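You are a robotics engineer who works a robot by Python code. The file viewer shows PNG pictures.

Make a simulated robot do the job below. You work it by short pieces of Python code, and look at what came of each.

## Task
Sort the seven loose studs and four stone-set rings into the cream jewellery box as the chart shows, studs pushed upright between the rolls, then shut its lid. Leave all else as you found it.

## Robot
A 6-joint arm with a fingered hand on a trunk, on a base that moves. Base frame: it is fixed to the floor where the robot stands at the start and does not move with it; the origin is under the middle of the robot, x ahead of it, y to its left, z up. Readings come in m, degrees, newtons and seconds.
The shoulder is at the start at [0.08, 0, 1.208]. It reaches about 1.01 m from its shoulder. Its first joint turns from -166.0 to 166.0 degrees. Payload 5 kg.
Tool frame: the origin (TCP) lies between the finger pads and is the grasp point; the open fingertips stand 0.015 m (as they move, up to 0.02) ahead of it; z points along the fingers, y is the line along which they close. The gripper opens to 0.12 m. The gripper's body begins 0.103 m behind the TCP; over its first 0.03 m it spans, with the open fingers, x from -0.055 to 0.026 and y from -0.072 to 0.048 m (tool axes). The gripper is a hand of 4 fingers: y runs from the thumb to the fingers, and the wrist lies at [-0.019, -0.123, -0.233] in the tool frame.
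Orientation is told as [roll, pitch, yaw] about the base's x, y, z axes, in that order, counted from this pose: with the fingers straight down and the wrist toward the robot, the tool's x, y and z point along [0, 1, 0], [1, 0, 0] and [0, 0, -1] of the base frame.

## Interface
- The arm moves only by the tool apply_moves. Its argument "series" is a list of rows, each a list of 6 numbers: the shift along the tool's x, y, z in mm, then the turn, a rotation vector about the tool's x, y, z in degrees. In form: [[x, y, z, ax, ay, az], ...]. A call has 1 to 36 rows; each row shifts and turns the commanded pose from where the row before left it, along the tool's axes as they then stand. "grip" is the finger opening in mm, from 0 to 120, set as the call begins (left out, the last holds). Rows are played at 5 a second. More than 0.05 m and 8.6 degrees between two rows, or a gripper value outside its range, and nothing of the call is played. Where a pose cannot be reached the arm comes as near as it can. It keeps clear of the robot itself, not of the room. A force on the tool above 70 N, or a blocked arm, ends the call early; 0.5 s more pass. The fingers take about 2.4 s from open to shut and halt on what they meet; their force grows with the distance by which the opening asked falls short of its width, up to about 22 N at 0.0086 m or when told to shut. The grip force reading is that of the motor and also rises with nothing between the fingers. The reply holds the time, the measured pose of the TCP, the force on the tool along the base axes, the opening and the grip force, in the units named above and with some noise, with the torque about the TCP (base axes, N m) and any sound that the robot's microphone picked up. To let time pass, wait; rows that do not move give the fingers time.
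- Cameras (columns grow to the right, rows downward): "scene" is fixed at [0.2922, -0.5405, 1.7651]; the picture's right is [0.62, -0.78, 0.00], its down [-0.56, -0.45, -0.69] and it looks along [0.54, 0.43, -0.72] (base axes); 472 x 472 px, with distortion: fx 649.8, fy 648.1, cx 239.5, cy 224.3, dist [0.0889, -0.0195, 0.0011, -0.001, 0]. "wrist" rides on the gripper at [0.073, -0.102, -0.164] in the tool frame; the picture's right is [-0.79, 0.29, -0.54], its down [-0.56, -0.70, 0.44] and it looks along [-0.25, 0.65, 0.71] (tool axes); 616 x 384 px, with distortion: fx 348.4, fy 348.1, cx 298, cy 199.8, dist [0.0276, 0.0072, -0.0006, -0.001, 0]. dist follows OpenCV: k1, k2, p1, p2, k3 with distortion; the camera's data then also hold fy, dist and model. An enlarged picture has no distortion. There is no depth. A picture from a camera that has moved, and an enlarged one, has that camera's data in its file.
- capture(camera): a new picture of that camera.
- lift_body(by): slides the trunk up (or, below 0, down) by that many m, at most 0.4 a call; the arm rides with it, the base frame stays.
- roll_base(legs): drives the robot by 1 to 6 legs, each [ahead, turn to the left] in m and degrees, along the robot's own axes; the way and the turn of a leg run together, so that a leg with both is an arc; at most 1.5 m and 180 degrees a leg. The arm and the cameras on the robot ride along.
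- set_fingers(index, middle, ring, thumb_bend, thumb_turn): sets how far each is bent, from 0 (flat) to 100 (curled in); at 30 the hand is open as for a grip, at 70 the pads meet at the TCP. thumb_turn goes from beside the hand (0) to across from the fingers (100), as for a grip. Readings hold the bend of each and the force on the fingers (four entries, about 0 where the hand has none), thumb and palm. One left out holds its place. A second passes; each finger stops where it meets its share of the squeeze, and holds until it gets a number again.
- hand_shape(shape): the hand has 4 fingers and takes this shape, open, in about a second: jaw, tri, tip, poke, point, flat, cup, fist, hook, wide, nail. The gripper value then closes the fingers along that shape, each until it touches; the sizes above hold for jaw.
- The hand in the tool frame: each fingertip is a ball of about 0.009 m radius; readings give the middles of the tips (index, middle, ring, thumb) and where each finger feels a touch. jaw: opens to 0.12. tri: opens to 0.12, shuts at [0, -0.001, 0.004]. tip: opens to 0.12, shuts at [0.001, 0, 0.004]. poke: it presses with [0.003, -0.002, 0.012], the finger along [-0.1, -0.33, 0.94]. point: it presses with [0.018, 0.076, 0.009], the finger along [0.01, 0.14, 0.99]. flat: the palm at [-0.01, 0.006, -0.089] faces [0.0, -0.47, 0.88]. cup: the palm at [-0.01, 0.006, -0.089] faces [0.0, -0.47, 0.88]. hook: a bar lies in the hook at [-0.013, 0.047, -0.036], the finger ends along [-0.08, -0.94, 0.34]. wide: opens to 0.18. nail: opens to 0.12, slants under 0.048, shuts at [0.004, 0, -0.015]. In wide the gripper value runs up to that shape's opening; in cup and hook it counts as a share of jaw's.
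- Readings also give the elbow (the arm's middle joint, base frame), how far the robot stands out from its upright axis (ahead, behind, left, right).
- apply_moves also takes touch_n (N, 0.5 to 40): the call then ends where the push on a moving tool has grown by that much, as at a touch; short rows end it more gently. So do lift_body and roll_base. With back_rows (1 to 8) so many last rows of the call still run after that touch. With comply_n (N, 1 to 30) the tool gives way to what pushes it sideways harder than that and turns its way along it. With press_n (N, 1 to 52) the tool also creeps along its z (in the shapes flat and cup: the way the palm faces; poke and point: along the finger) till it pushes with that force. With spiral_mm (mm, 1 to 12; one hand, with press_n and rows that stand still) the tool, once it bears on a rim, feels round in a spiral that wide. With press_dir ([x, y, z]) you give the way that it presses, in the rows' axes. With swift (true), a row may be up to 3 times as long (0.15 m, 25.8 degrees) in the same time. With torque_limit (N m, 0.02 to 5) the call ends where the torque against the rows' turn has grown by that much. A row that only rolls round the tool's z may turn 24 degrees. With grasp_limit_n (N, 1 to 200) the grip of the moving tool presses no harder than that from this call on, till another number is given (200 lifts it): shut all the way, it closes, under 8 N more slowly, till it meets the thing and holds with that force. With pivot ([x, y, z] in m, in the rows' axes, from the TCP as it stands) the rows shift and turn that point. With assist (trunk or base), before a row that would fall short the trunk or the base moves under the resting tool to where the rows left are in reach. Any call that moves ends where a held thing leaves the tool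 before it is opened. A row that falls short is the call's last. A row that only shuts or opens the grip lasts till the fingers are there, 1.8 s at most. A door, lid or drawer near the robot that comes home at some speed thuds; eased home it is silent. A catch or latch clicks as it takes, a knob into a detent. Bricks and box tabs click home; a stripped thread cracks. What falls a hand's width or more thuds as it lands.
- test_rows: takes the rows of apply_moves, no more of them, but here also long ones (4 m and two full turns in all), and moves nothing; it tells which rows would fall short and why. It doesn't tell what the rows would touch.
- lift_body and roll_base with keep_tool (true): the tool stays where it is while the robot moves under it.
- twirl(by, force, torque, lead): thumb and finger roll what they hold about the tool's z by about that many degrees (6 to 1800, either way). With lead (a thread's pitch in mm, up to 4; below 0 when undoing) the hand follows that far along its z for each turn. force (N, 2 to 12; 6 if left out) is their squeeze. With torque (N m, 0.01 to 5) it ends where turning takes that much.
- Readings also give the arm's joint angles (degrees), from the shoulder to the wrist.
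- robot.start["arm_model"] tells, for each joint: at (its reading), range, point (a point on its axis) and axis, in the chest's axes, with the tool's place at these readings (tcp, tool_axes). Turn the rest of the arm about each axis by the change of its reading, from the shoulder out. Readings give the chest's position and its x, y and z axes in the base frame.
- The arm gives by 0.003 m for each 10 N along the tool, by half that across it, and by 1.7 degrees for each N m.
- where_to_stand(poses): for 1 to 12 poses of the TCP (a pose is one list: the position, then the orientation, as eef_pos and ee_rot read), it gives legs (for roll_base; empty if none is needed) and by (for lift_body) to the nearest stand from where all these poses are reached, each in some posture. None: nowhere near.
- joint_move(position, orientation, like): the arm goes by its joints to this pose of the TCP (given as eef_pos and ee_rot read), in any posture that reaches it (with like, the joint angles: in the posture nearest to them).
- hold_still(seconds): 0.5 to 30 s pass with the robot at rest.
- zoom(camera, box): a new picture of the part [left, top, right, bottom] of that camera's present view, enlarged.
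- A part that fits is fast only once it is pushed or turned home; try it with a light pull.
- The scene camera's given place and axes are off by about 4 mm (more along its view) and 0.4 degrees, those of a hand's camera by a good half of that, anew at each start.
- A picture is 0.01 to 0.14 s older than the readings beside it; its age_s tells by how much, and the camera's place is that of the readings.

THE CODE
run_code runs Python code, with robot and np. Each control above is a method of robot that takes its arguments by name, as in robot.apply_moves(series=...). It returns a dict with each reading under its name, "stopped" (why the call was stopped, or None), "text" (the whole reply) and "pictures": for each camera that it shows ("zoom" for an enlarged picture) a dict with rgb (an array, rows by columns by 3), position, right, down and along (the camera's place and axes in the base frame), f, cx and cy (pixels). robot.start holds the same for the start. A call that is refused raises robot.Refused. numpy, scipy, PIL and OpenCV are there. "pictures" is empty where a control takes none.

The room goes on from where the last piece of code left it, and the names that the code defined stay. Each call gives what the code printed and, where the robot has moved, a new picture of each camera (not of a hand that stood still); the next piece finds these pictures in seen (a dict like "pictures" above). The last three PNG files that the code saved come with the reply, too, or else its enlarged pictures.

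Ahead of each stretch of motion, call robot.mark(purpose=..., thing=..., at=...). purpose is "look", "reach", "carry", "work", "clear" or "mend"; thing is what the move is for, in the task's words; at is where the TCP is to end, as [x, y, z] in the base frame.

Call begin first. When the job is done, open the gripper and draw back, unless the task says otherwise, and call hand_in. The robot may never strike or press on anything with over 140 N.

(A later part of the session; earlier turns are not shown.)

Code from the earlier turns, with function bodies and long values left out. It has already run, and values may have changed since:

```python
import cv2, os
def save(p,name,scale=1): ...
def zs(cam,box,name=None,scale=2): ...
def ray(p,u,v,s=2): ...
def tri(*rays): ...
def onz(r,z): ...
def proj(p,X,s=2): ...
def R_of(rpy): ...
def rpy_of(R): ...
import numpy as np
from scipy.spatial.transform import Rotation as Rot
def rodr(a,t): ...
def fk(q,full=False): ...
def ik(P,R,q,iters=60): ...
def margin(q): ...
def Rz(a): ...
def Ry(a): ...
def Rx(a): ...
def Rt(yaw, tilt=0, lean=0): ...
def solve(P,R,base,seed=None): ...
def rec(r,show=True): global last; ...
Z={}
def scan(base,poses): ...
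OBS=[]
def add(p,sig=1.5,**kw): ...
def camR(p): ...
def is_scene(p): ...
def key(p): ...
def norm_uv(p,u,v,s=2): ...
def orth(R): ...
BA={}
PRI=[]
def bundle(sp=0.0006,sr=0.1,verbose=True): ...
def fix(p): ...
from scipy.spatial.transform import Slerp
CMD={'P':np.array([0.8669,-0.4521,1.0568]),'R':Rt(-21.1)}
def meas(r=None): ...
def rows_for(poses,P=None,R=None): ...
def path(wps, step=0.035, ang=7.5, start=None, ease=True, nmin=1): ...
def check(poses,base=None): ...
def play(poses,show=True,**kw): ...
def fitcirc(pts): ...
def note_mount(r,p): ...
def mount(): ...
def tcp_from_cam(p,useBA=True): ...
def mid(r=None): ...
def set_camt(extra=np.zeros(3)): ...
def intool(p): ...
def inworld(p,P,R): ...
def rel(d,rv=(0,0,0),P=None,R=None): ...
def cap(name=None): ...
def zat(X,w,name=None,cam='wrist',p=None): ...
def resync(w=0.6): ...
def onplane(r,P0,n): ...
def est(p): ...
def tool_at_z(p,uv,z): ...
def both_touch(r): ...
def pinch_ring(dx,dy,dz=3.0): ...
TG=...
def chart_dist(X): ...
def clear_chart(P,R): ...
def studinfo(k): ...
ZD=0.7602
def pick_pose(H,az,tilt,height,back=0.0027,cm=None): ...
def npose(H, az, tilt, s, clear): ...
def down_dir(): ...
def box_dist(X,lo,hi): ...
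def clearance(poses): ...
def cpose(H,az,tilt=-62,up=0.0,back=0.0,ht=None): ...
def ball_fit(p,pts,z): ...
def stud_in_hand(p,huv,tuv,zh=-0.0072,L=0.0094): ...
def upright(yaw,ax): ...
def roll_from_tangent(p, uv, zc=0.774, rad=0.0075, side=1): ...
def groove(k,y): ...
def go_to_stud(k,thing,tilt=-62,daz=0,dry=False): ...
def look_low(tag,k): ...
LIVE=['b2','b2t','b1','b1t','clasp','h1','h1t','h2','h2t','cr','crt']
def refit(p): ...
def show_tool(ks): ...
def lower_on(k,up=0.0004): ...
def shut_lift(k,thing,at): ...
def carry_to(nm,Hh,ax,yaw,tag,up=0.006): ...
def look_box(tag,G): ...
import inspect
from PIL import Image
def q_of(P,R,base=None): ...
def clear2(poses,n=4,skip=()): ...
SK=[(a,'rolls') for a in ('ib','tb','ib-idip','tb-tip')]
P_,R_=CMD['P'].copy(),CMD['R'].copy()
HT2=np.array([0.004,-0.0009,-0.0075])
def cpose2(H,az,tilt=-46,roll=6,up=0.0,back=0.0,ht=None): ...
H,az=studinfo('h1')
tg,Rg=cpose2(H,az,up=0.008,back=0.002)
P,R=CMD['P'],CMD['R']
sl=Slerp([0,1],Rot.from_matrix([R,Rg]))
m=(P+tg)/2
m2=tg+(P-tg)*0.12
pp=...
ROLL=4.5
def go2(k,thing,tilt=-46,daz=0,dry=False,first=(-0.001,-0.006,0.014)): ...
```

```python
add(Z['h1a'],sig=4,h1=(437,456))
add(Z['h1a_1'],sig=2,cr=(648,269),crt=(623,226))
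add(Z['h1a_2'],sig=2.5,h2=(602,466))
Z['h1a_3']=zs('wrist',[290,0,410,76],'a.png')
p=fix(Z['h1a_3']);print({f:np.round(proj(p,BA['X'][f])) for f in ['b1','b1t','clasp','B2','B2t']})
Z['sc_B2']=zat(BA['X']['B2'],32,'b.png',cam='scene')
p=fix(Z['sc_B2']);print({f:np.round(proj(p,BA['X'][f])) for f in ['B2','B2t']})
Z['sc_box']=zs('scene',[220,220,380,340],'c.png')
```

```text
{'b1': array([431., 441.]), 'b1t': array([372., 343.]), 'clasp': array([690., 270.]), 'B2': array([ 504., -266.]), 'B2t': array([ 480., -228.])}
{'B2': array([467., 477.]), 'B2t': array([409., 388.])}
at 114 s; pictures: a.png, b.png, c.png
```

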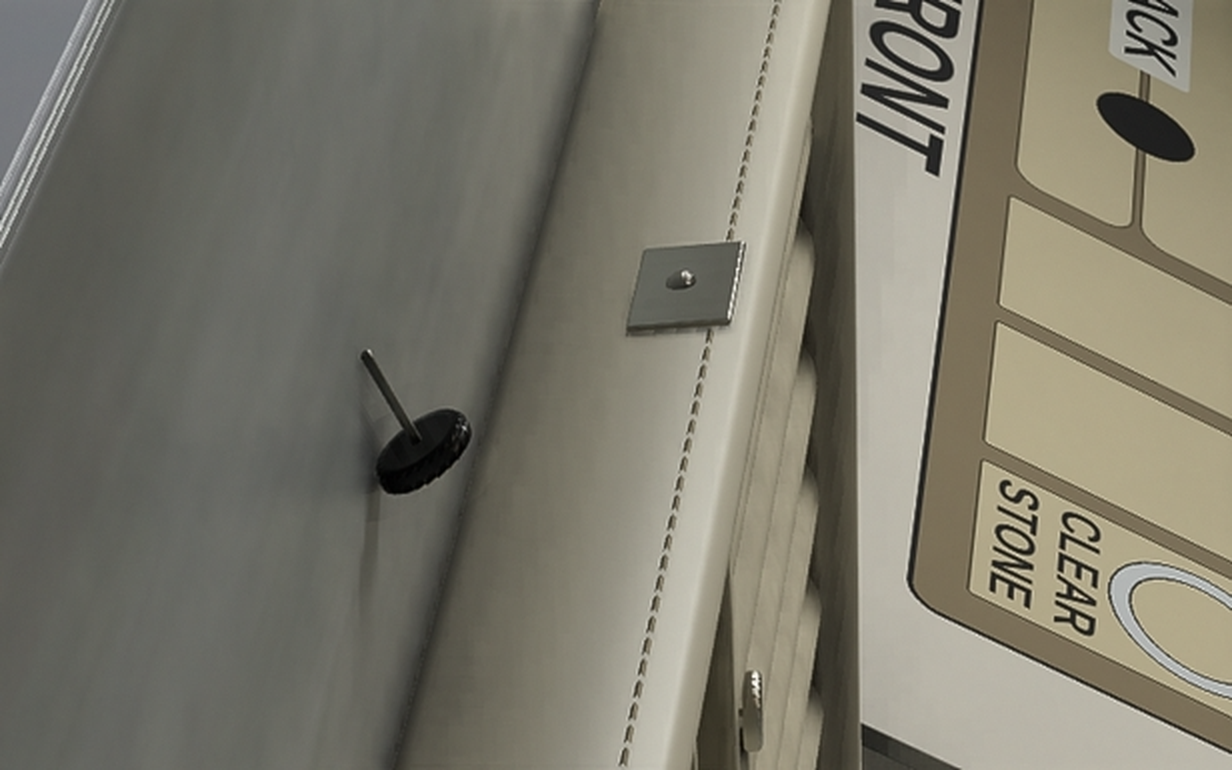

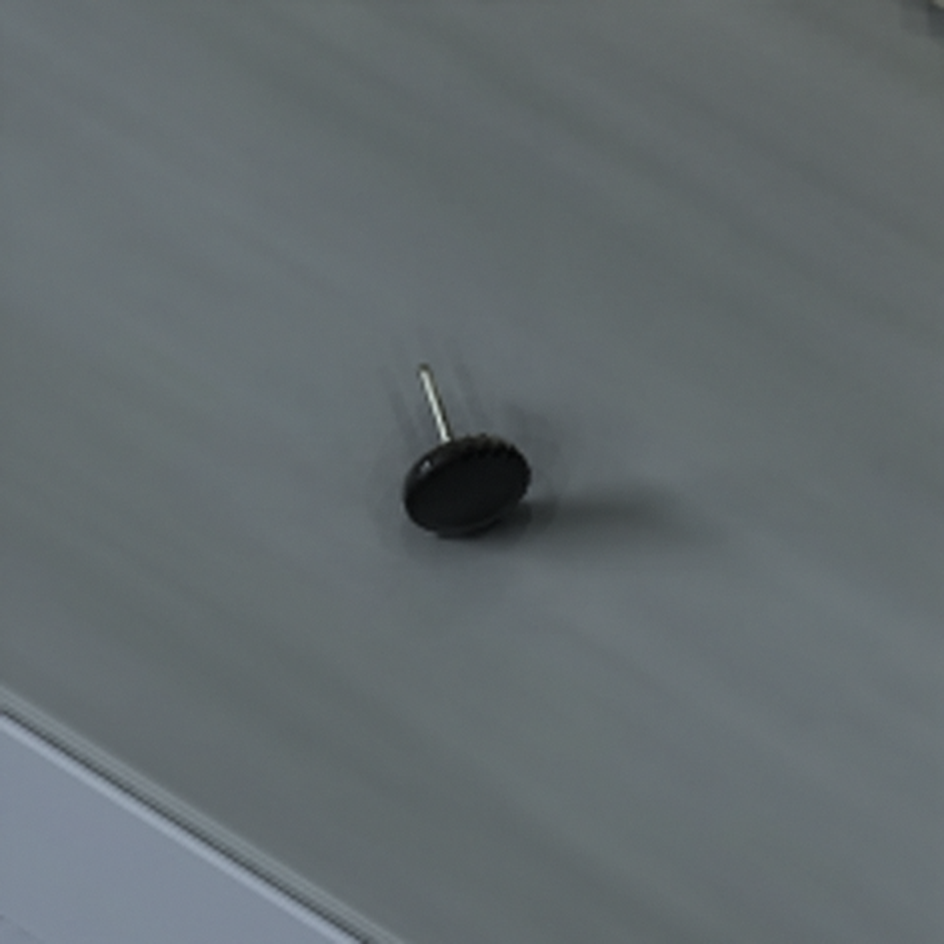

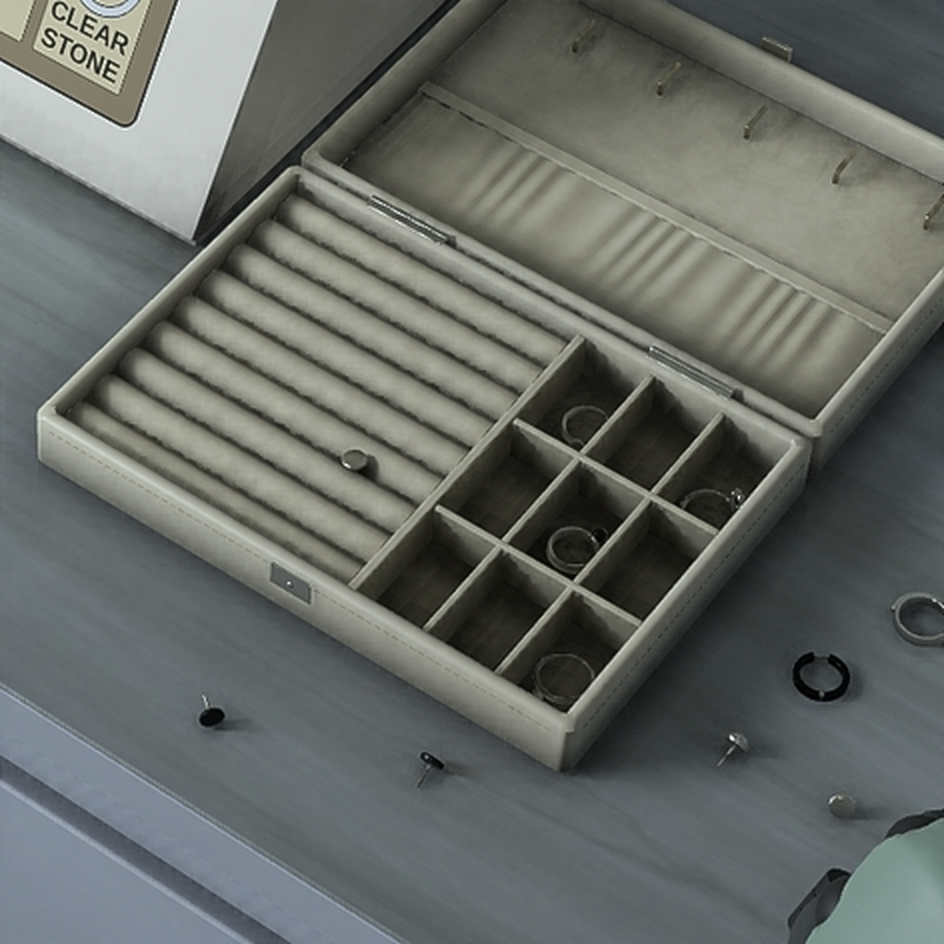

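```python
add(Z['h1a_3'],sig=2.5,b1=(424,451),b1t=(367,354),clasp=(685,278),S3R=(752,711))
add(Z['sc_B2'],sig=3,B2=(467,484),B2t=(424,369))
PRI[:]=[p for p in PRI if p[0]!='B2t']
refit(Z['h1a'])
for k in ('B2','h1','h2','b1','cr','S1'): print(k,studinfo(k),BA['X'][k+'t'],np.linalg.norm(BA['X'][k]-BA['X'][k+'t']))
show_tool(['h1'])
print('target',HT2,'aim px',proj(intool(Z['h1a']),HT2))
p=fix(Z['h1a']);print('expected width px',0.0084/((BA['X']['h1']-p['position'])@p['along'])*p['f']*2)
tg=BA['X']['h1']-CMD['R']@HT2;print('move',(tg-CMD['P'])*1e3)
```

```text
['rms 0.535395326113899']
pose [ 0.9605 -0.3688  0.7676] [-46.3  -4.2  85. ] noise [ 0.26 -0.07 -0.72  0.03  0.02 -0.  ]
B2 (array([ 0.8945, -0.113 ,  0.7644]), np.float64(54.276108979770115)) [ 0.9    -0.1053  0.7643] 0.00949124355527983
h1 (array([ 0.9535, -0.3692,  0.7645]), np.float64(-3.6048505622026648)) [ 0.9623 -0.3698  0.7609] 0.009547317628032632
h2 (array([ 0.9071, -0.4243,  0.7647]), np.float64(7.473460147816552)) [ 0.9159 -0.4231  0.761 ] 0.009614586808502
b1 (array([ 0.9238, -0.178 ,  0.7649]), np.float64(-174.50887845816257)) [ 0.9151 -0.1788  0.7612] 0.009462468501380428
cr (array([ 0.9895, -0.2498,  0.7645]), np.float64(172.2352064603523)) [ 0.9807 -0.2486  0.761 ] 0.009545449213156065
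S1 (array([ 0.9888, -0.2881,  0.7644]), np.float64(23.888591793920973)) [ 0.9968 -0.2846  0.7608] 0.009402830238327331
h1 [ 0.9535 -0.3692  0.7645] [ 0.007  -0.0013 -0.0029]
index ball height 0.015277537975808553
target [ 0.004  -0.0009 -0.0075] aim px [551.6395 451.6474]
expected width px 191.3527893792873
move [ 1.2085 -0.1067 -5.3544]
at 114 s; pictures: none, as the robot has not moved
```

```python
def lower2(k,up=0.0002,ht=None):
    Pc,Rc=CMD['P'].copy(),CMD['R'].copy()
    tg=BA['X'][k]+[0,0,up]-Rc@(HT2 if ht is None else ht)
    r=play([(Pc+(tg-Pc)*f,Rc) for f in (0.5,0.85,1.0,1.0)]);cap()
    Z[k+'b']=zs('wrist',[255,230,345,290],'a.png')
    print('aim px',proj(intool(Z[k+'b']),HT2 if ht is None else ht))
    return r
r=lower2('h1')
Z['h1b_2']=zs('wrist',[130,260,330,384],'c.png')
Z['h1b_3']=zs('wrist',[290,0,410,76],'b.png')
```

```text
t 115.3 rows 4 stop None pos [0.9612, -0.3693, 0.7627] err mm [-0.5 -0.4  0.2] deg [-0.14  0.11 -0.04] F [0.5, 1.1, 0.7] open 0.0115 ff [0.0, 0.0, 0.0, 0.0, 0.7, 0.0] chest z 1.3117
  tips [0.0053, 0.0144, -0.015] [0.0024, -0.0159, -0.0166] {'touch': [None, None, None, [0.0095, -0.01, -0.0069]], "joints allow a turn about the tool's z of": [100.0, -60.0], 'stops so far': 1}
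aim px [551.6395 451.6474]
at 115 s; pictures: scene, wrist, a.png, c.png, b.png
```

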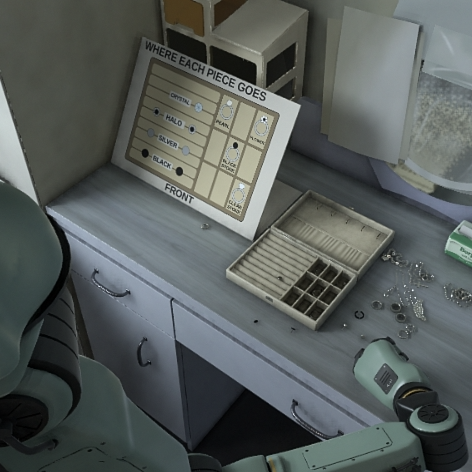

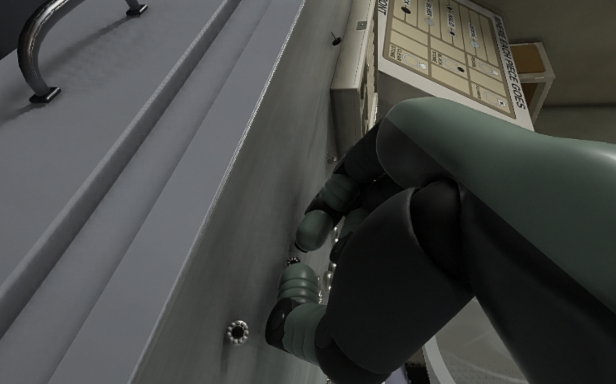

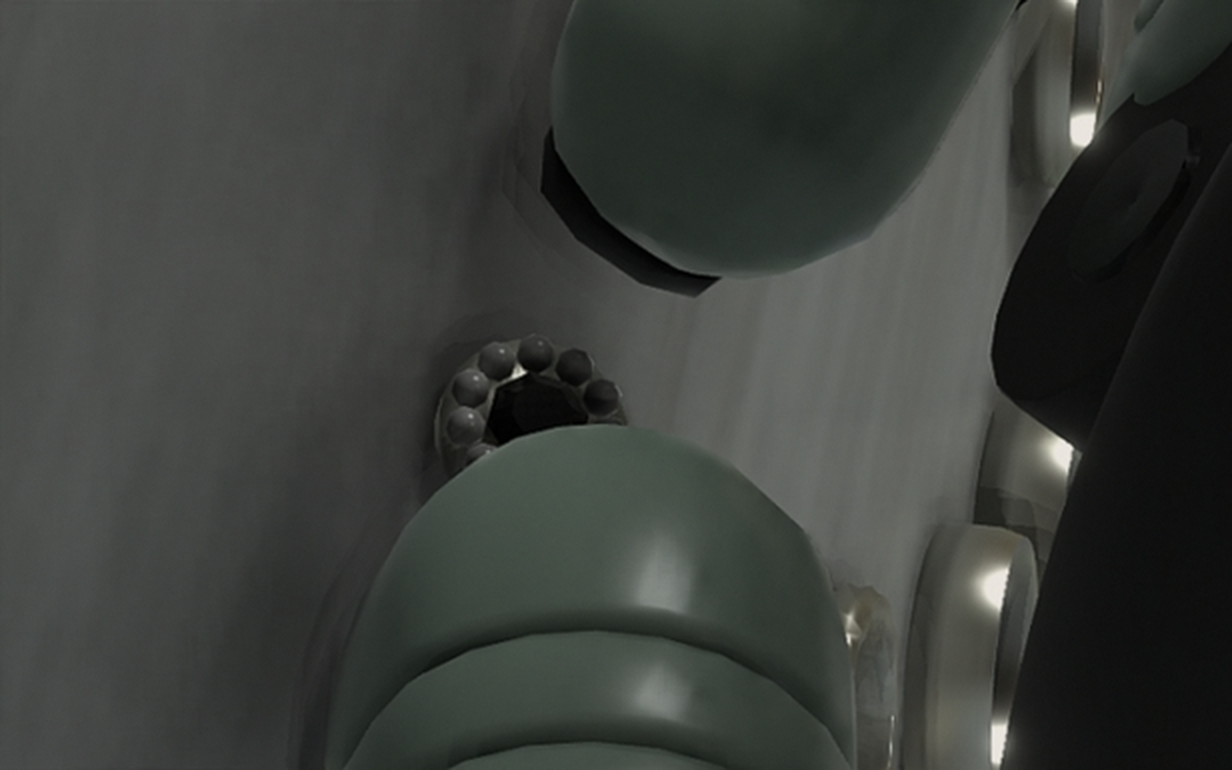

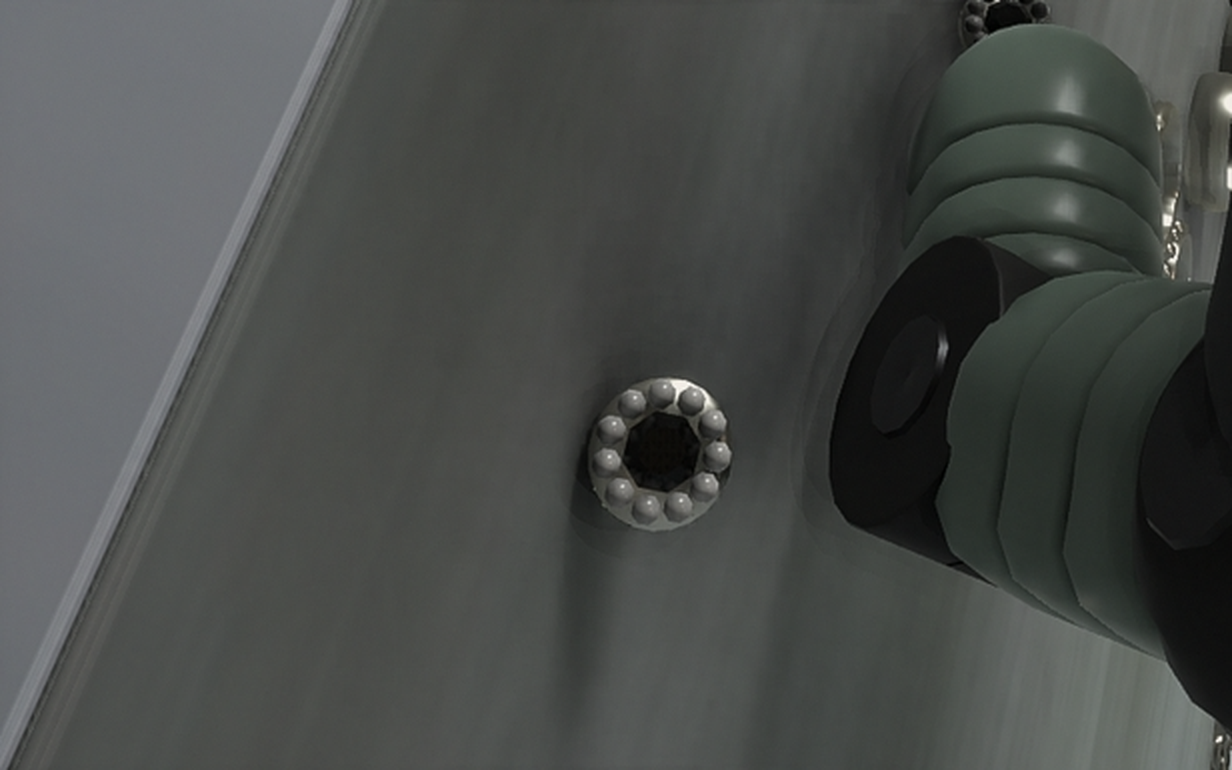

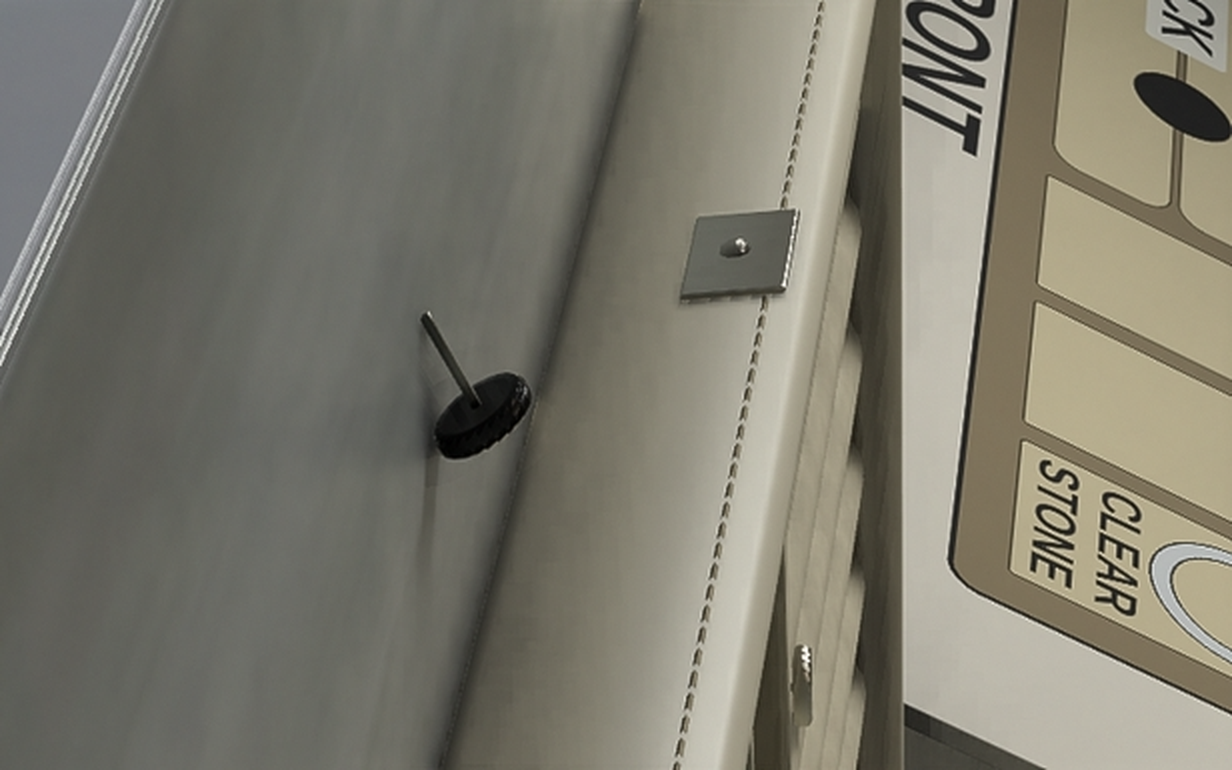

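```python
add(Z['h1b'],sig=4,h1=(531,430))
add(Z['h1b_2'],sig=2.5,h2=(660,454))
add(Z['h1b_3'],sig=2.5,b1=(484,416),b1t=(427,317),clasp=(739,245),S3R=(803,686))
refit(Z['h1b']);show_tool(['h1'])
q=intool(Z['h1b'])
for z in (-0.006,-0.007,-0.008,-0.009): print(z,onz(ray(q,531,430),z))
print('index nail edge', [np.round(onz(ray(q,*uv),-0.0062),4) for uv in [(541,190),(575,235),(635,277),(695,297)]])
print('nail corner height',(CMD['P']+CMD['R']@[0.009,-0.010,-0.0065])[2]-ZD)
```

```text
['rms 0.5324437677926431']
pose [ 0.9627 -0.3694  0.7631] [-46.3  -4.1  85. ] noise [ 0.46 -0.36 -0.29  0.02  0.06  0.06]
h1 [ 0.9535 -0.3693  0.7645] [ 0.0053 -0.0006 -0.0076]
index ball height 0.010689476538235598
-0.006 [ 0.0046  0.0004 -0.006 ]
-0.007 [ 0.005  -0.0002 -0.007 ]
-0.008 [ 0.0054 -0.0009 -0.008 ]
-0.009 [ 0.0059 -0.0015 -0.009 ]
index nail edge [array([ 0.0082,  0.0113, -0.0062]), array([ 0.0059,  0.0102, -0.0062]), array([ 0.0024,  0.0101, -0.0062]), array([-0.0007,  0.011 , -0.0062])]
nail corner height 0.0001634319559131736
at 115 s; pictures: none, as the robot has not moved
```

```python
def shut2(k,thing,at,N=3):
    a=(CMD['P'].copy(),CMD['R'].copy())
    r=play([a]*6,grip=0,grasp_limit_n=N)
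    Z[k+'c']=zs('wrist',[255,230,345,290],'a.png')
    if r['finger forces'][4]<1.0 or r['finger forces'][0]<1.0: print('NOT HELD');return r
    robot.mark(purpose='carry',thing=thing,at=at)
    P=CMD['P'].copy()
    r=play([(P+[0,0,dz],CMD['R']) for dz in (0.002,0.007,0.014,0.020)]);cap()
    Z[k+'d']=zs('wrist',[255,230,345,290],'b.png')
    return r
r=shut2('h1','halo stud',[round(groove(5,-0.0323),4),-0.0323,0.776])
```

```text
t 117.3 rows 6 stop None pos [0.9609, -0.3704, 0.7626] err mm [-1.8 -1.  -0.5] deg [ 0.04  0.06 -0.01] F [0.2, 0.8, 3.2] open 0.0013 ff [5.4, 0.0, 0.0, 0.0, 3.0, 0.0] chest z 1.3117
  tips [0.0057, 0.0095, -0.0139] [0.0025, -0.011, -0.016] {'mean force': [-0.09, 0.41, 1.67], 'touch': [[0.0073, 0.004, -0.0056], None, None, [0.0053, -0.005, -0.0061]], "joints allow a turn about the tool's z of": [100.0, -60.0], 'stops so far': 1}
t 118.4 rows 4 stop None pos [0.9611, -0.3693, 0.7819] err mm [-1.6  0.1 -1.2] deg [-0.06  0.07 -0.01] F [-0.5, -0.3, 0.6] open 0.0008 ff [3.0, 0.0, 0.1, 0.1, 2.9, 0.0] chest z 1.3116
  tips [0.0057, 0.0095, -0.0139] [0.0025, -0.011, -0.016] {'touch': [[0.0038, 0.0044, -0.0057], None, None, [0.0054, -0.005, -0.0054]], "joints allow a turn about the tool's z of": [100.0, -60.0], 'stops so far': 1}
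at 118 s; pictures: scene, wrist, a.png, b.png
```

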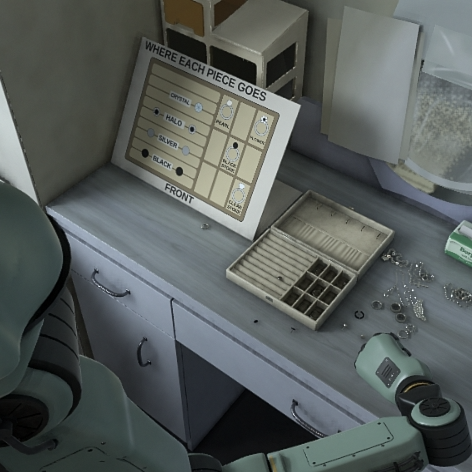

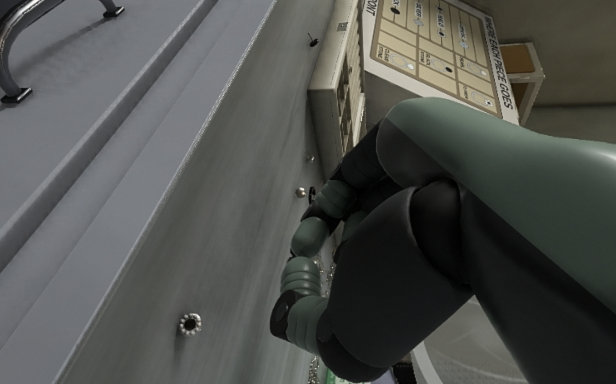

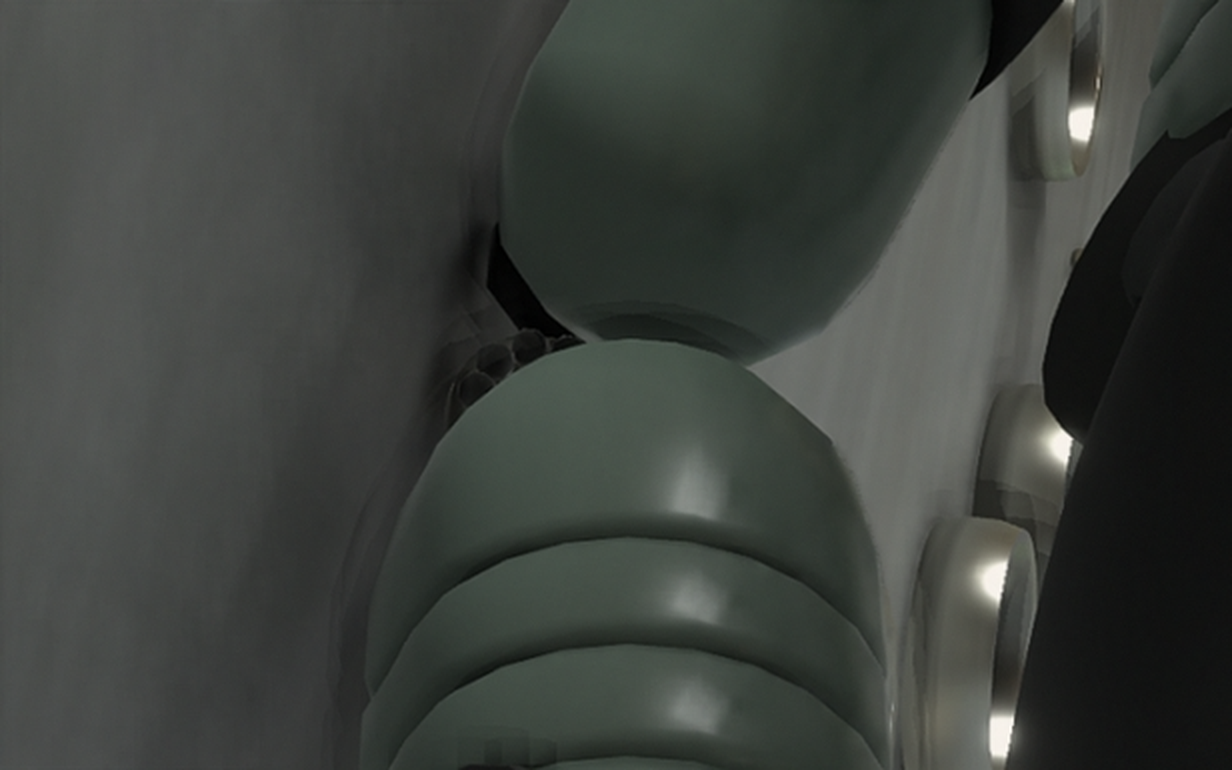

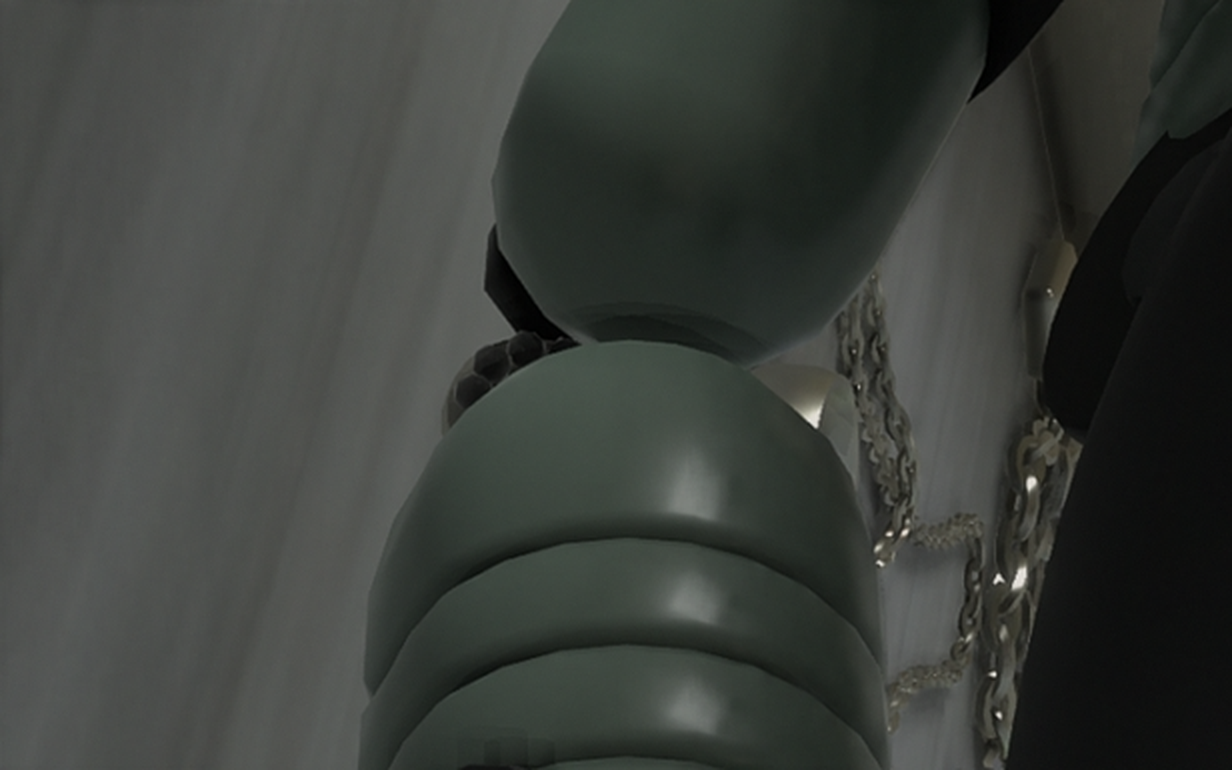

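```python
def post_in_tool(k,R=None):
    d=BA['X'][k+'t']-BA['X'][k];return (CMD['R'] if R is None else R).T@(d/np.linalg.norm(d))
ax=post_in_tool('h1');Hh=np.array([0.005,-0.0005,-0.0072]);print(ax,np.degrees(np.arctan2(ax[0],ax[2])),np.degrees(np.arctan2(ax[1],ax[2])))
def plan_carry(nm,Hh,ax,yaw,up=0.005,res=2.0):
    k,y=TG[nm];G=np.array([groove(k,y),y,0.7805])
    ax2=Rot.from_rotvec([0,np.radians(res),0]).apply(ax)
    Rg=upright(yaw,ax2);tg=G+[0,0,up]-Rg@(Hh+0.0094*ax)
    P,R=CMD['P'],CMD['R'];sl=Slerp([0,1],Rot.from_matrix([R,Rg]))
    a=P+(tg-P)*0.2;a[2]=0.804;b=P+(tg-P)*0.8;b[2]=0.806
    pp=path([(a,sl(0.22).as_matrix()),(b,sl(0.86).as_matrix()),(tg+[0,0,0.006],Rg),(tg,Rg)],step=0.033,ang=7)
    print(nm,yaw,len(pp),check(pp),clear2(pp,3),np.round(rpy_of(Rg),1),'seated',clear2([(tg-[0,0,up+0.0094-0.0035],Rg)],4,SK))
    return pp,G
for yaw in (20,35,50,65): pp,G=plan_carry('g5L',Hh,ax,yaw)
```

```text
[-0.3675 -0.0032  0.93  ] -21.563382467425537 -0.19555896929412064
g5L 20 16 ('margin 29, max step 10', array([-25.,  23.,  82.,  26., -72., -10.])) [('ib/rolls', 12.3), ('tb/rolls', 13.4), ('tb-tip/rolls', 14.9)] [19.6 -0.2 20. ] seated [('tip/rolls', 7.0), ('rpip/back', 11.3), ('idip/rolls', 12.2), ('mpip/back', 12.7)]
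g5L 35 15 ('margin 29, max step 10', array([-23.,  28.,  73.,  34., -78., -26.])) [('ib/rolls', 12.3), ('tb/rolls', 13.4), ('tb-tip/rolls', 14.9)] [19.6 -0.2 35. ] seated [('rpip/back', 7.0), ('tip/rolls', 7.0), ('ib-idip/left', 11.0), ('ib/left', 11.4)]
g5L 50 14 ('margin 26, max step 11', array([-23.,  35.,  61.,  39., -83., -42.])) [('ib/rolls', 12.3), ('ib/left', 13.1), ('tb/rolls', 13.4)] [19.6 -0.2 50. ] seated [('rpip/back', 5.8), ('ib-idip/left', 6.8), ('tip/rolls', 7.0), ('ib/left', 7.9)]
g5L 65 14 ('margin 20, max step 10', array([-23.,  44.,  45.,  41., -87., -58.])) [('ib/left', 11.1), ('ib-idip/left', 12.1), ('ib/rolls', 12.3)] [19.6 -0.2 65. ] seated [('ib-idip/left', 3.7), ('ib/left', 5.1), ('rpip/back', 5.8), ('idip/left', 6.3)]
at 118 s; pictures: none, as the robot has not moved
```

```python
pp,G=plan_carry('g5L',Hh,ax,50)
r=play(pp);cap()
def look_box2(tag,G):
    Z[tag]=zs('wrist',[255,230,345,290],'a.png')
    Z[tag+'_l']=zs('wrist',[60,100,420,384],'b.png')
    Z[tag+'_s']=zat(G+[0,0,0.006],40,'c.png',cam='scene')
    p=fix(Z[tag+'_l']);o={}
    for f in [f for f in ['divfront','x21','x22','x11','x12','div1','FLtop_in','BLtop_in','divback','clasp','div2','S3R','S3L','H5L','H5R','K1L','K1R','C7R','hingeL','chartcorner'] if f in BA['X']]:
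        uv=proj(p,BA['X'][f])
        if 0<uv[0]<1232 and 0<uv[1]<970: o[f]=tuple(int(v) for v in np.round(uv))
    print(o,Z[tag+'_l']['rgb'].shape)
    print('scene: groove point',proj(fix(Z[tag+'_s']),G),'head',proj(fix(Z[tag+'_s']),CMD['P']+CMD['R']@Hh),'tip',proj(fix(Z[tag+'_s']),CMD['P']+CMD['R']@(Hh+0.0094*ax)))
look_box2('h1e',G)
```

```text
g5L 50 14 ('margin 26, max step 11', array([-23.,  35.,  61.,  39., -83., -42.])) [('ib/rolls', 12.3), ('ib/left', 13.1), ('tb/rolls', 13.4)] [19.6 -0.2 50. ] seated [('rpip/back', 5.8), ('ib-idip/left', 6.8), ('tip/rolls', 7.0), ('ib/left', 7.9)]
t 121.8 rows 14 stop None pos [1.0298, -0.0329, 0.7864] err mm [ 0.8  0.3 -0. ] deg [ 0.06 -0.27 -0.27] F [0.2, -0.6, 0.3] open 0.0008 ff [2.9, 0.0, 0.1, 0.0, 2.8, 0.0] chest z 1.3116
  tips [0.0057, 0.0095, -0.0139] [0.0025, -0.011, -0.016] {'touch': [[0.0035, 0.0038, -0.0065], None, None, [0.0043, -0.005, -0.0061]], "joints allow a turn about the tool's z of": [130.0, -30.0], 'stops so far': 1}
{'div1': (1022, 943), 'FLtop_in': (324, 447), 'BLtop_in': (919, 311), 'divback': (1193, 817), 'S3R': (709, 850), 'hingeL': (989, 399), 'chartcorner': (753, 322)} (385, 616, 3)
scene: groove point [464.0383 511.0866] head [465.1503 399.2345] tip [465.7114 472.231 ]
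at 122 s; pictures: scene, wrist, a.png, b.png, c.png
```

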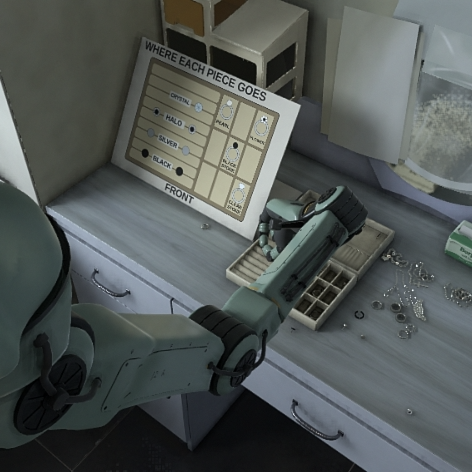

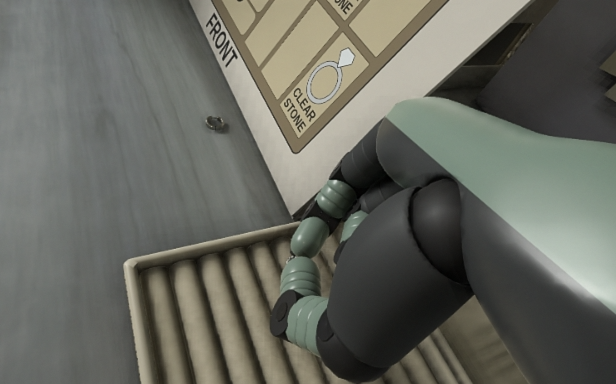

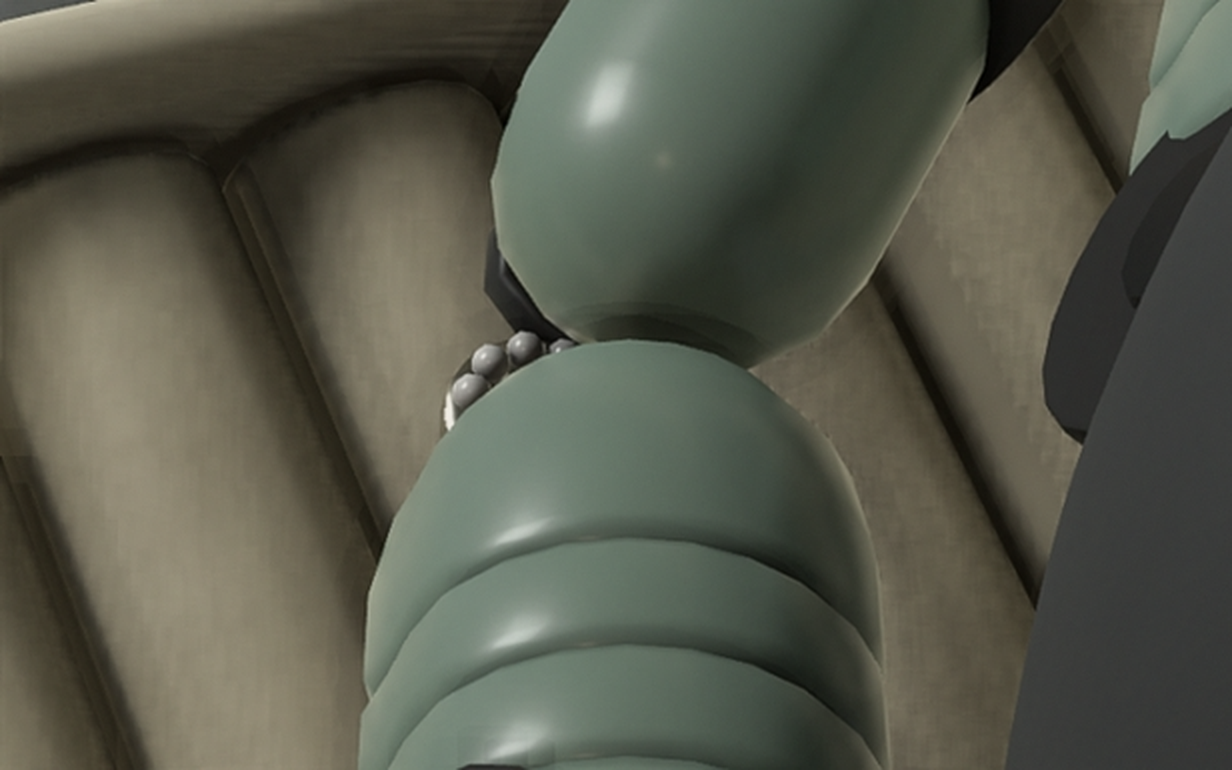

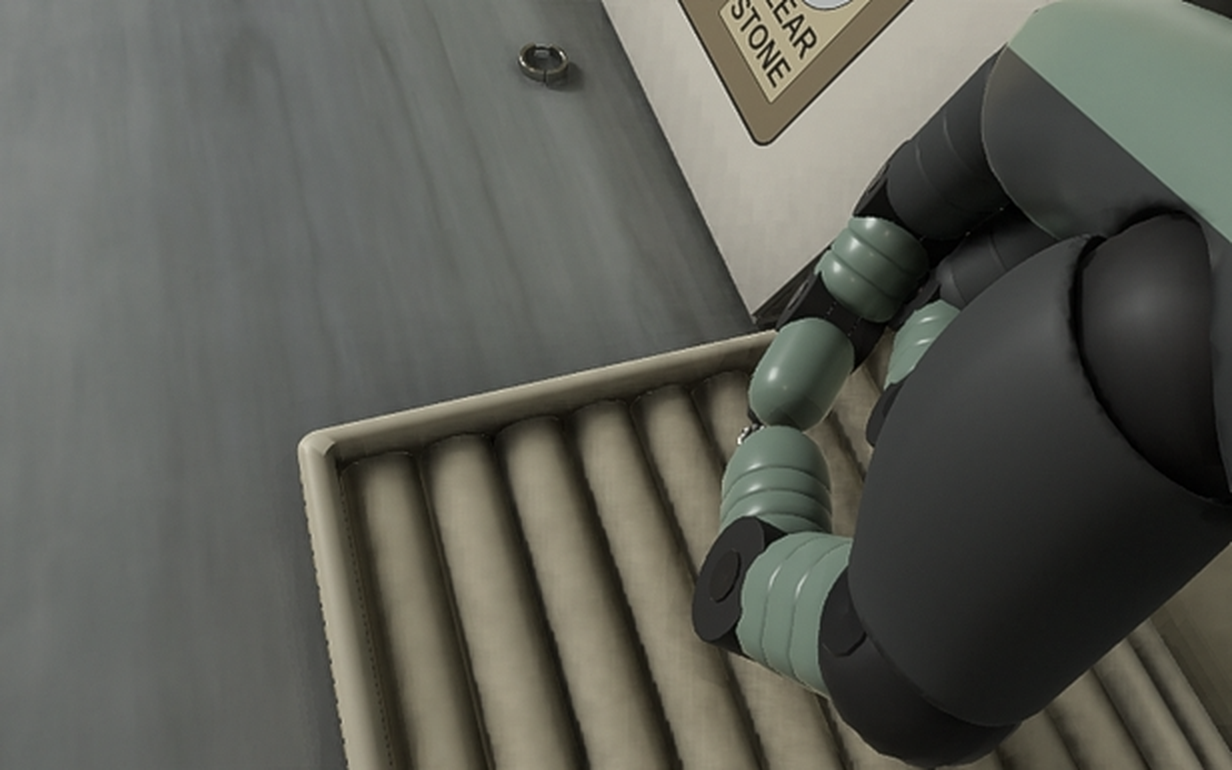

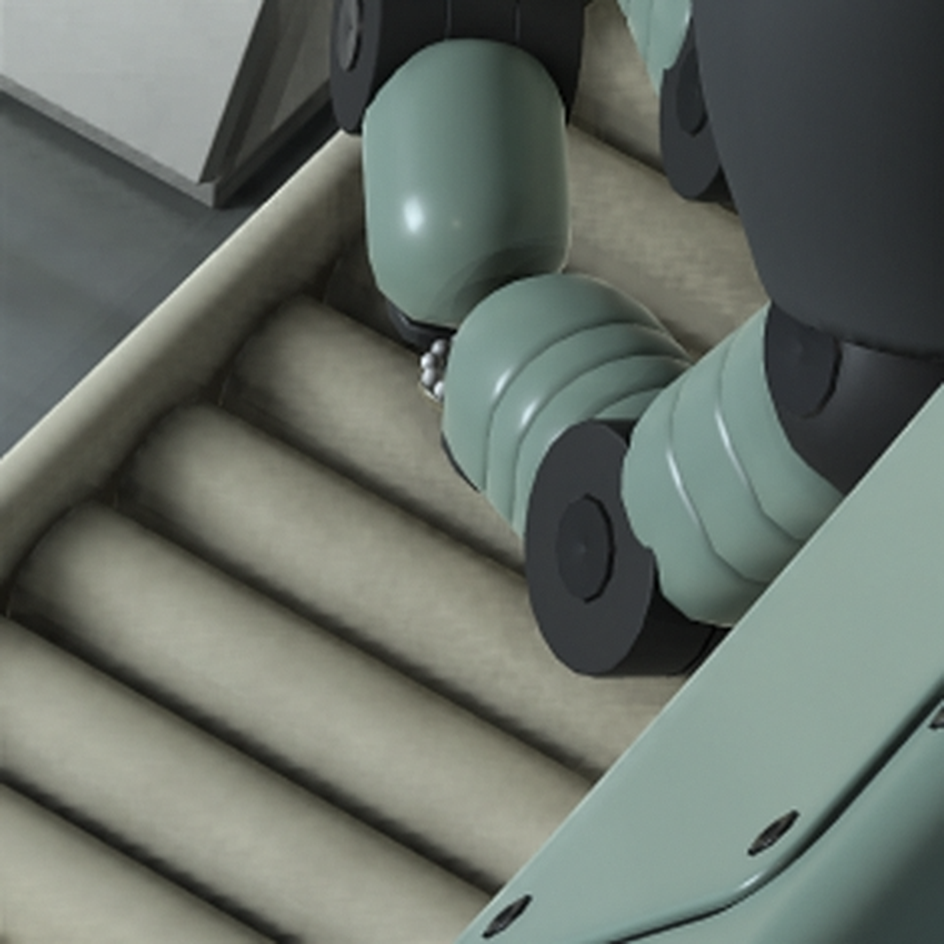

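```python
p=fix(Z['h1e']);print('cam',p['position']);print('tcp from cam',tcp_from_cam(Z['h1e'])[0],CMD['P'])
def draw_grooves(pz,name,ks=range(1,9),extra=()):
    p=fix(pz);im=cv2.resize(np.ascontiguousarray(pz['rgb']),None,fx=2,fy=2,interpolation=cv2.INTER_CUBIC)
    im=np.clip(255*(im/255.)**0.6,0,255).astype(np.uint8)
    for k in ks:
        for y in np.arange(-0.12,-0.004,0.004):
            uv=proj(p,[groove(k,y),y,0.773]);cv2.circle(im,tuple(int(round(v)) for v in uv),2,(255,0,0),-1)
    for X in extra:
        uv=proj(p,X);cv2.circle(im,tuple(int(round(v)) for v in uv),4,(0,255,255),-1)
    Image.fromarray(im).save(name)
Z['h1e_g']=zs('wrist',[120,240,280,340])
draw_grooves(Z['h1e_g'],'a.png',extra=[BA['X']['FLtop_in']])
draw_grooves(Z['h1e'],'b.png')
Z['h1e_c']=zs('wrist',[250,190,330,240],'c.png');print(proj(fix(Z['h1e_c']),BA['X']['chartcorner']))
```

```text
cam [ 0.9533 -0.1024  0.9656]
tcp from cam [ 1.03   -0.0331  0.788 ] [ 1.029  -0.0332  0.7864]
[642.996  436.6277]
at 122 s; pictures: a.png, b.png, c.png
```

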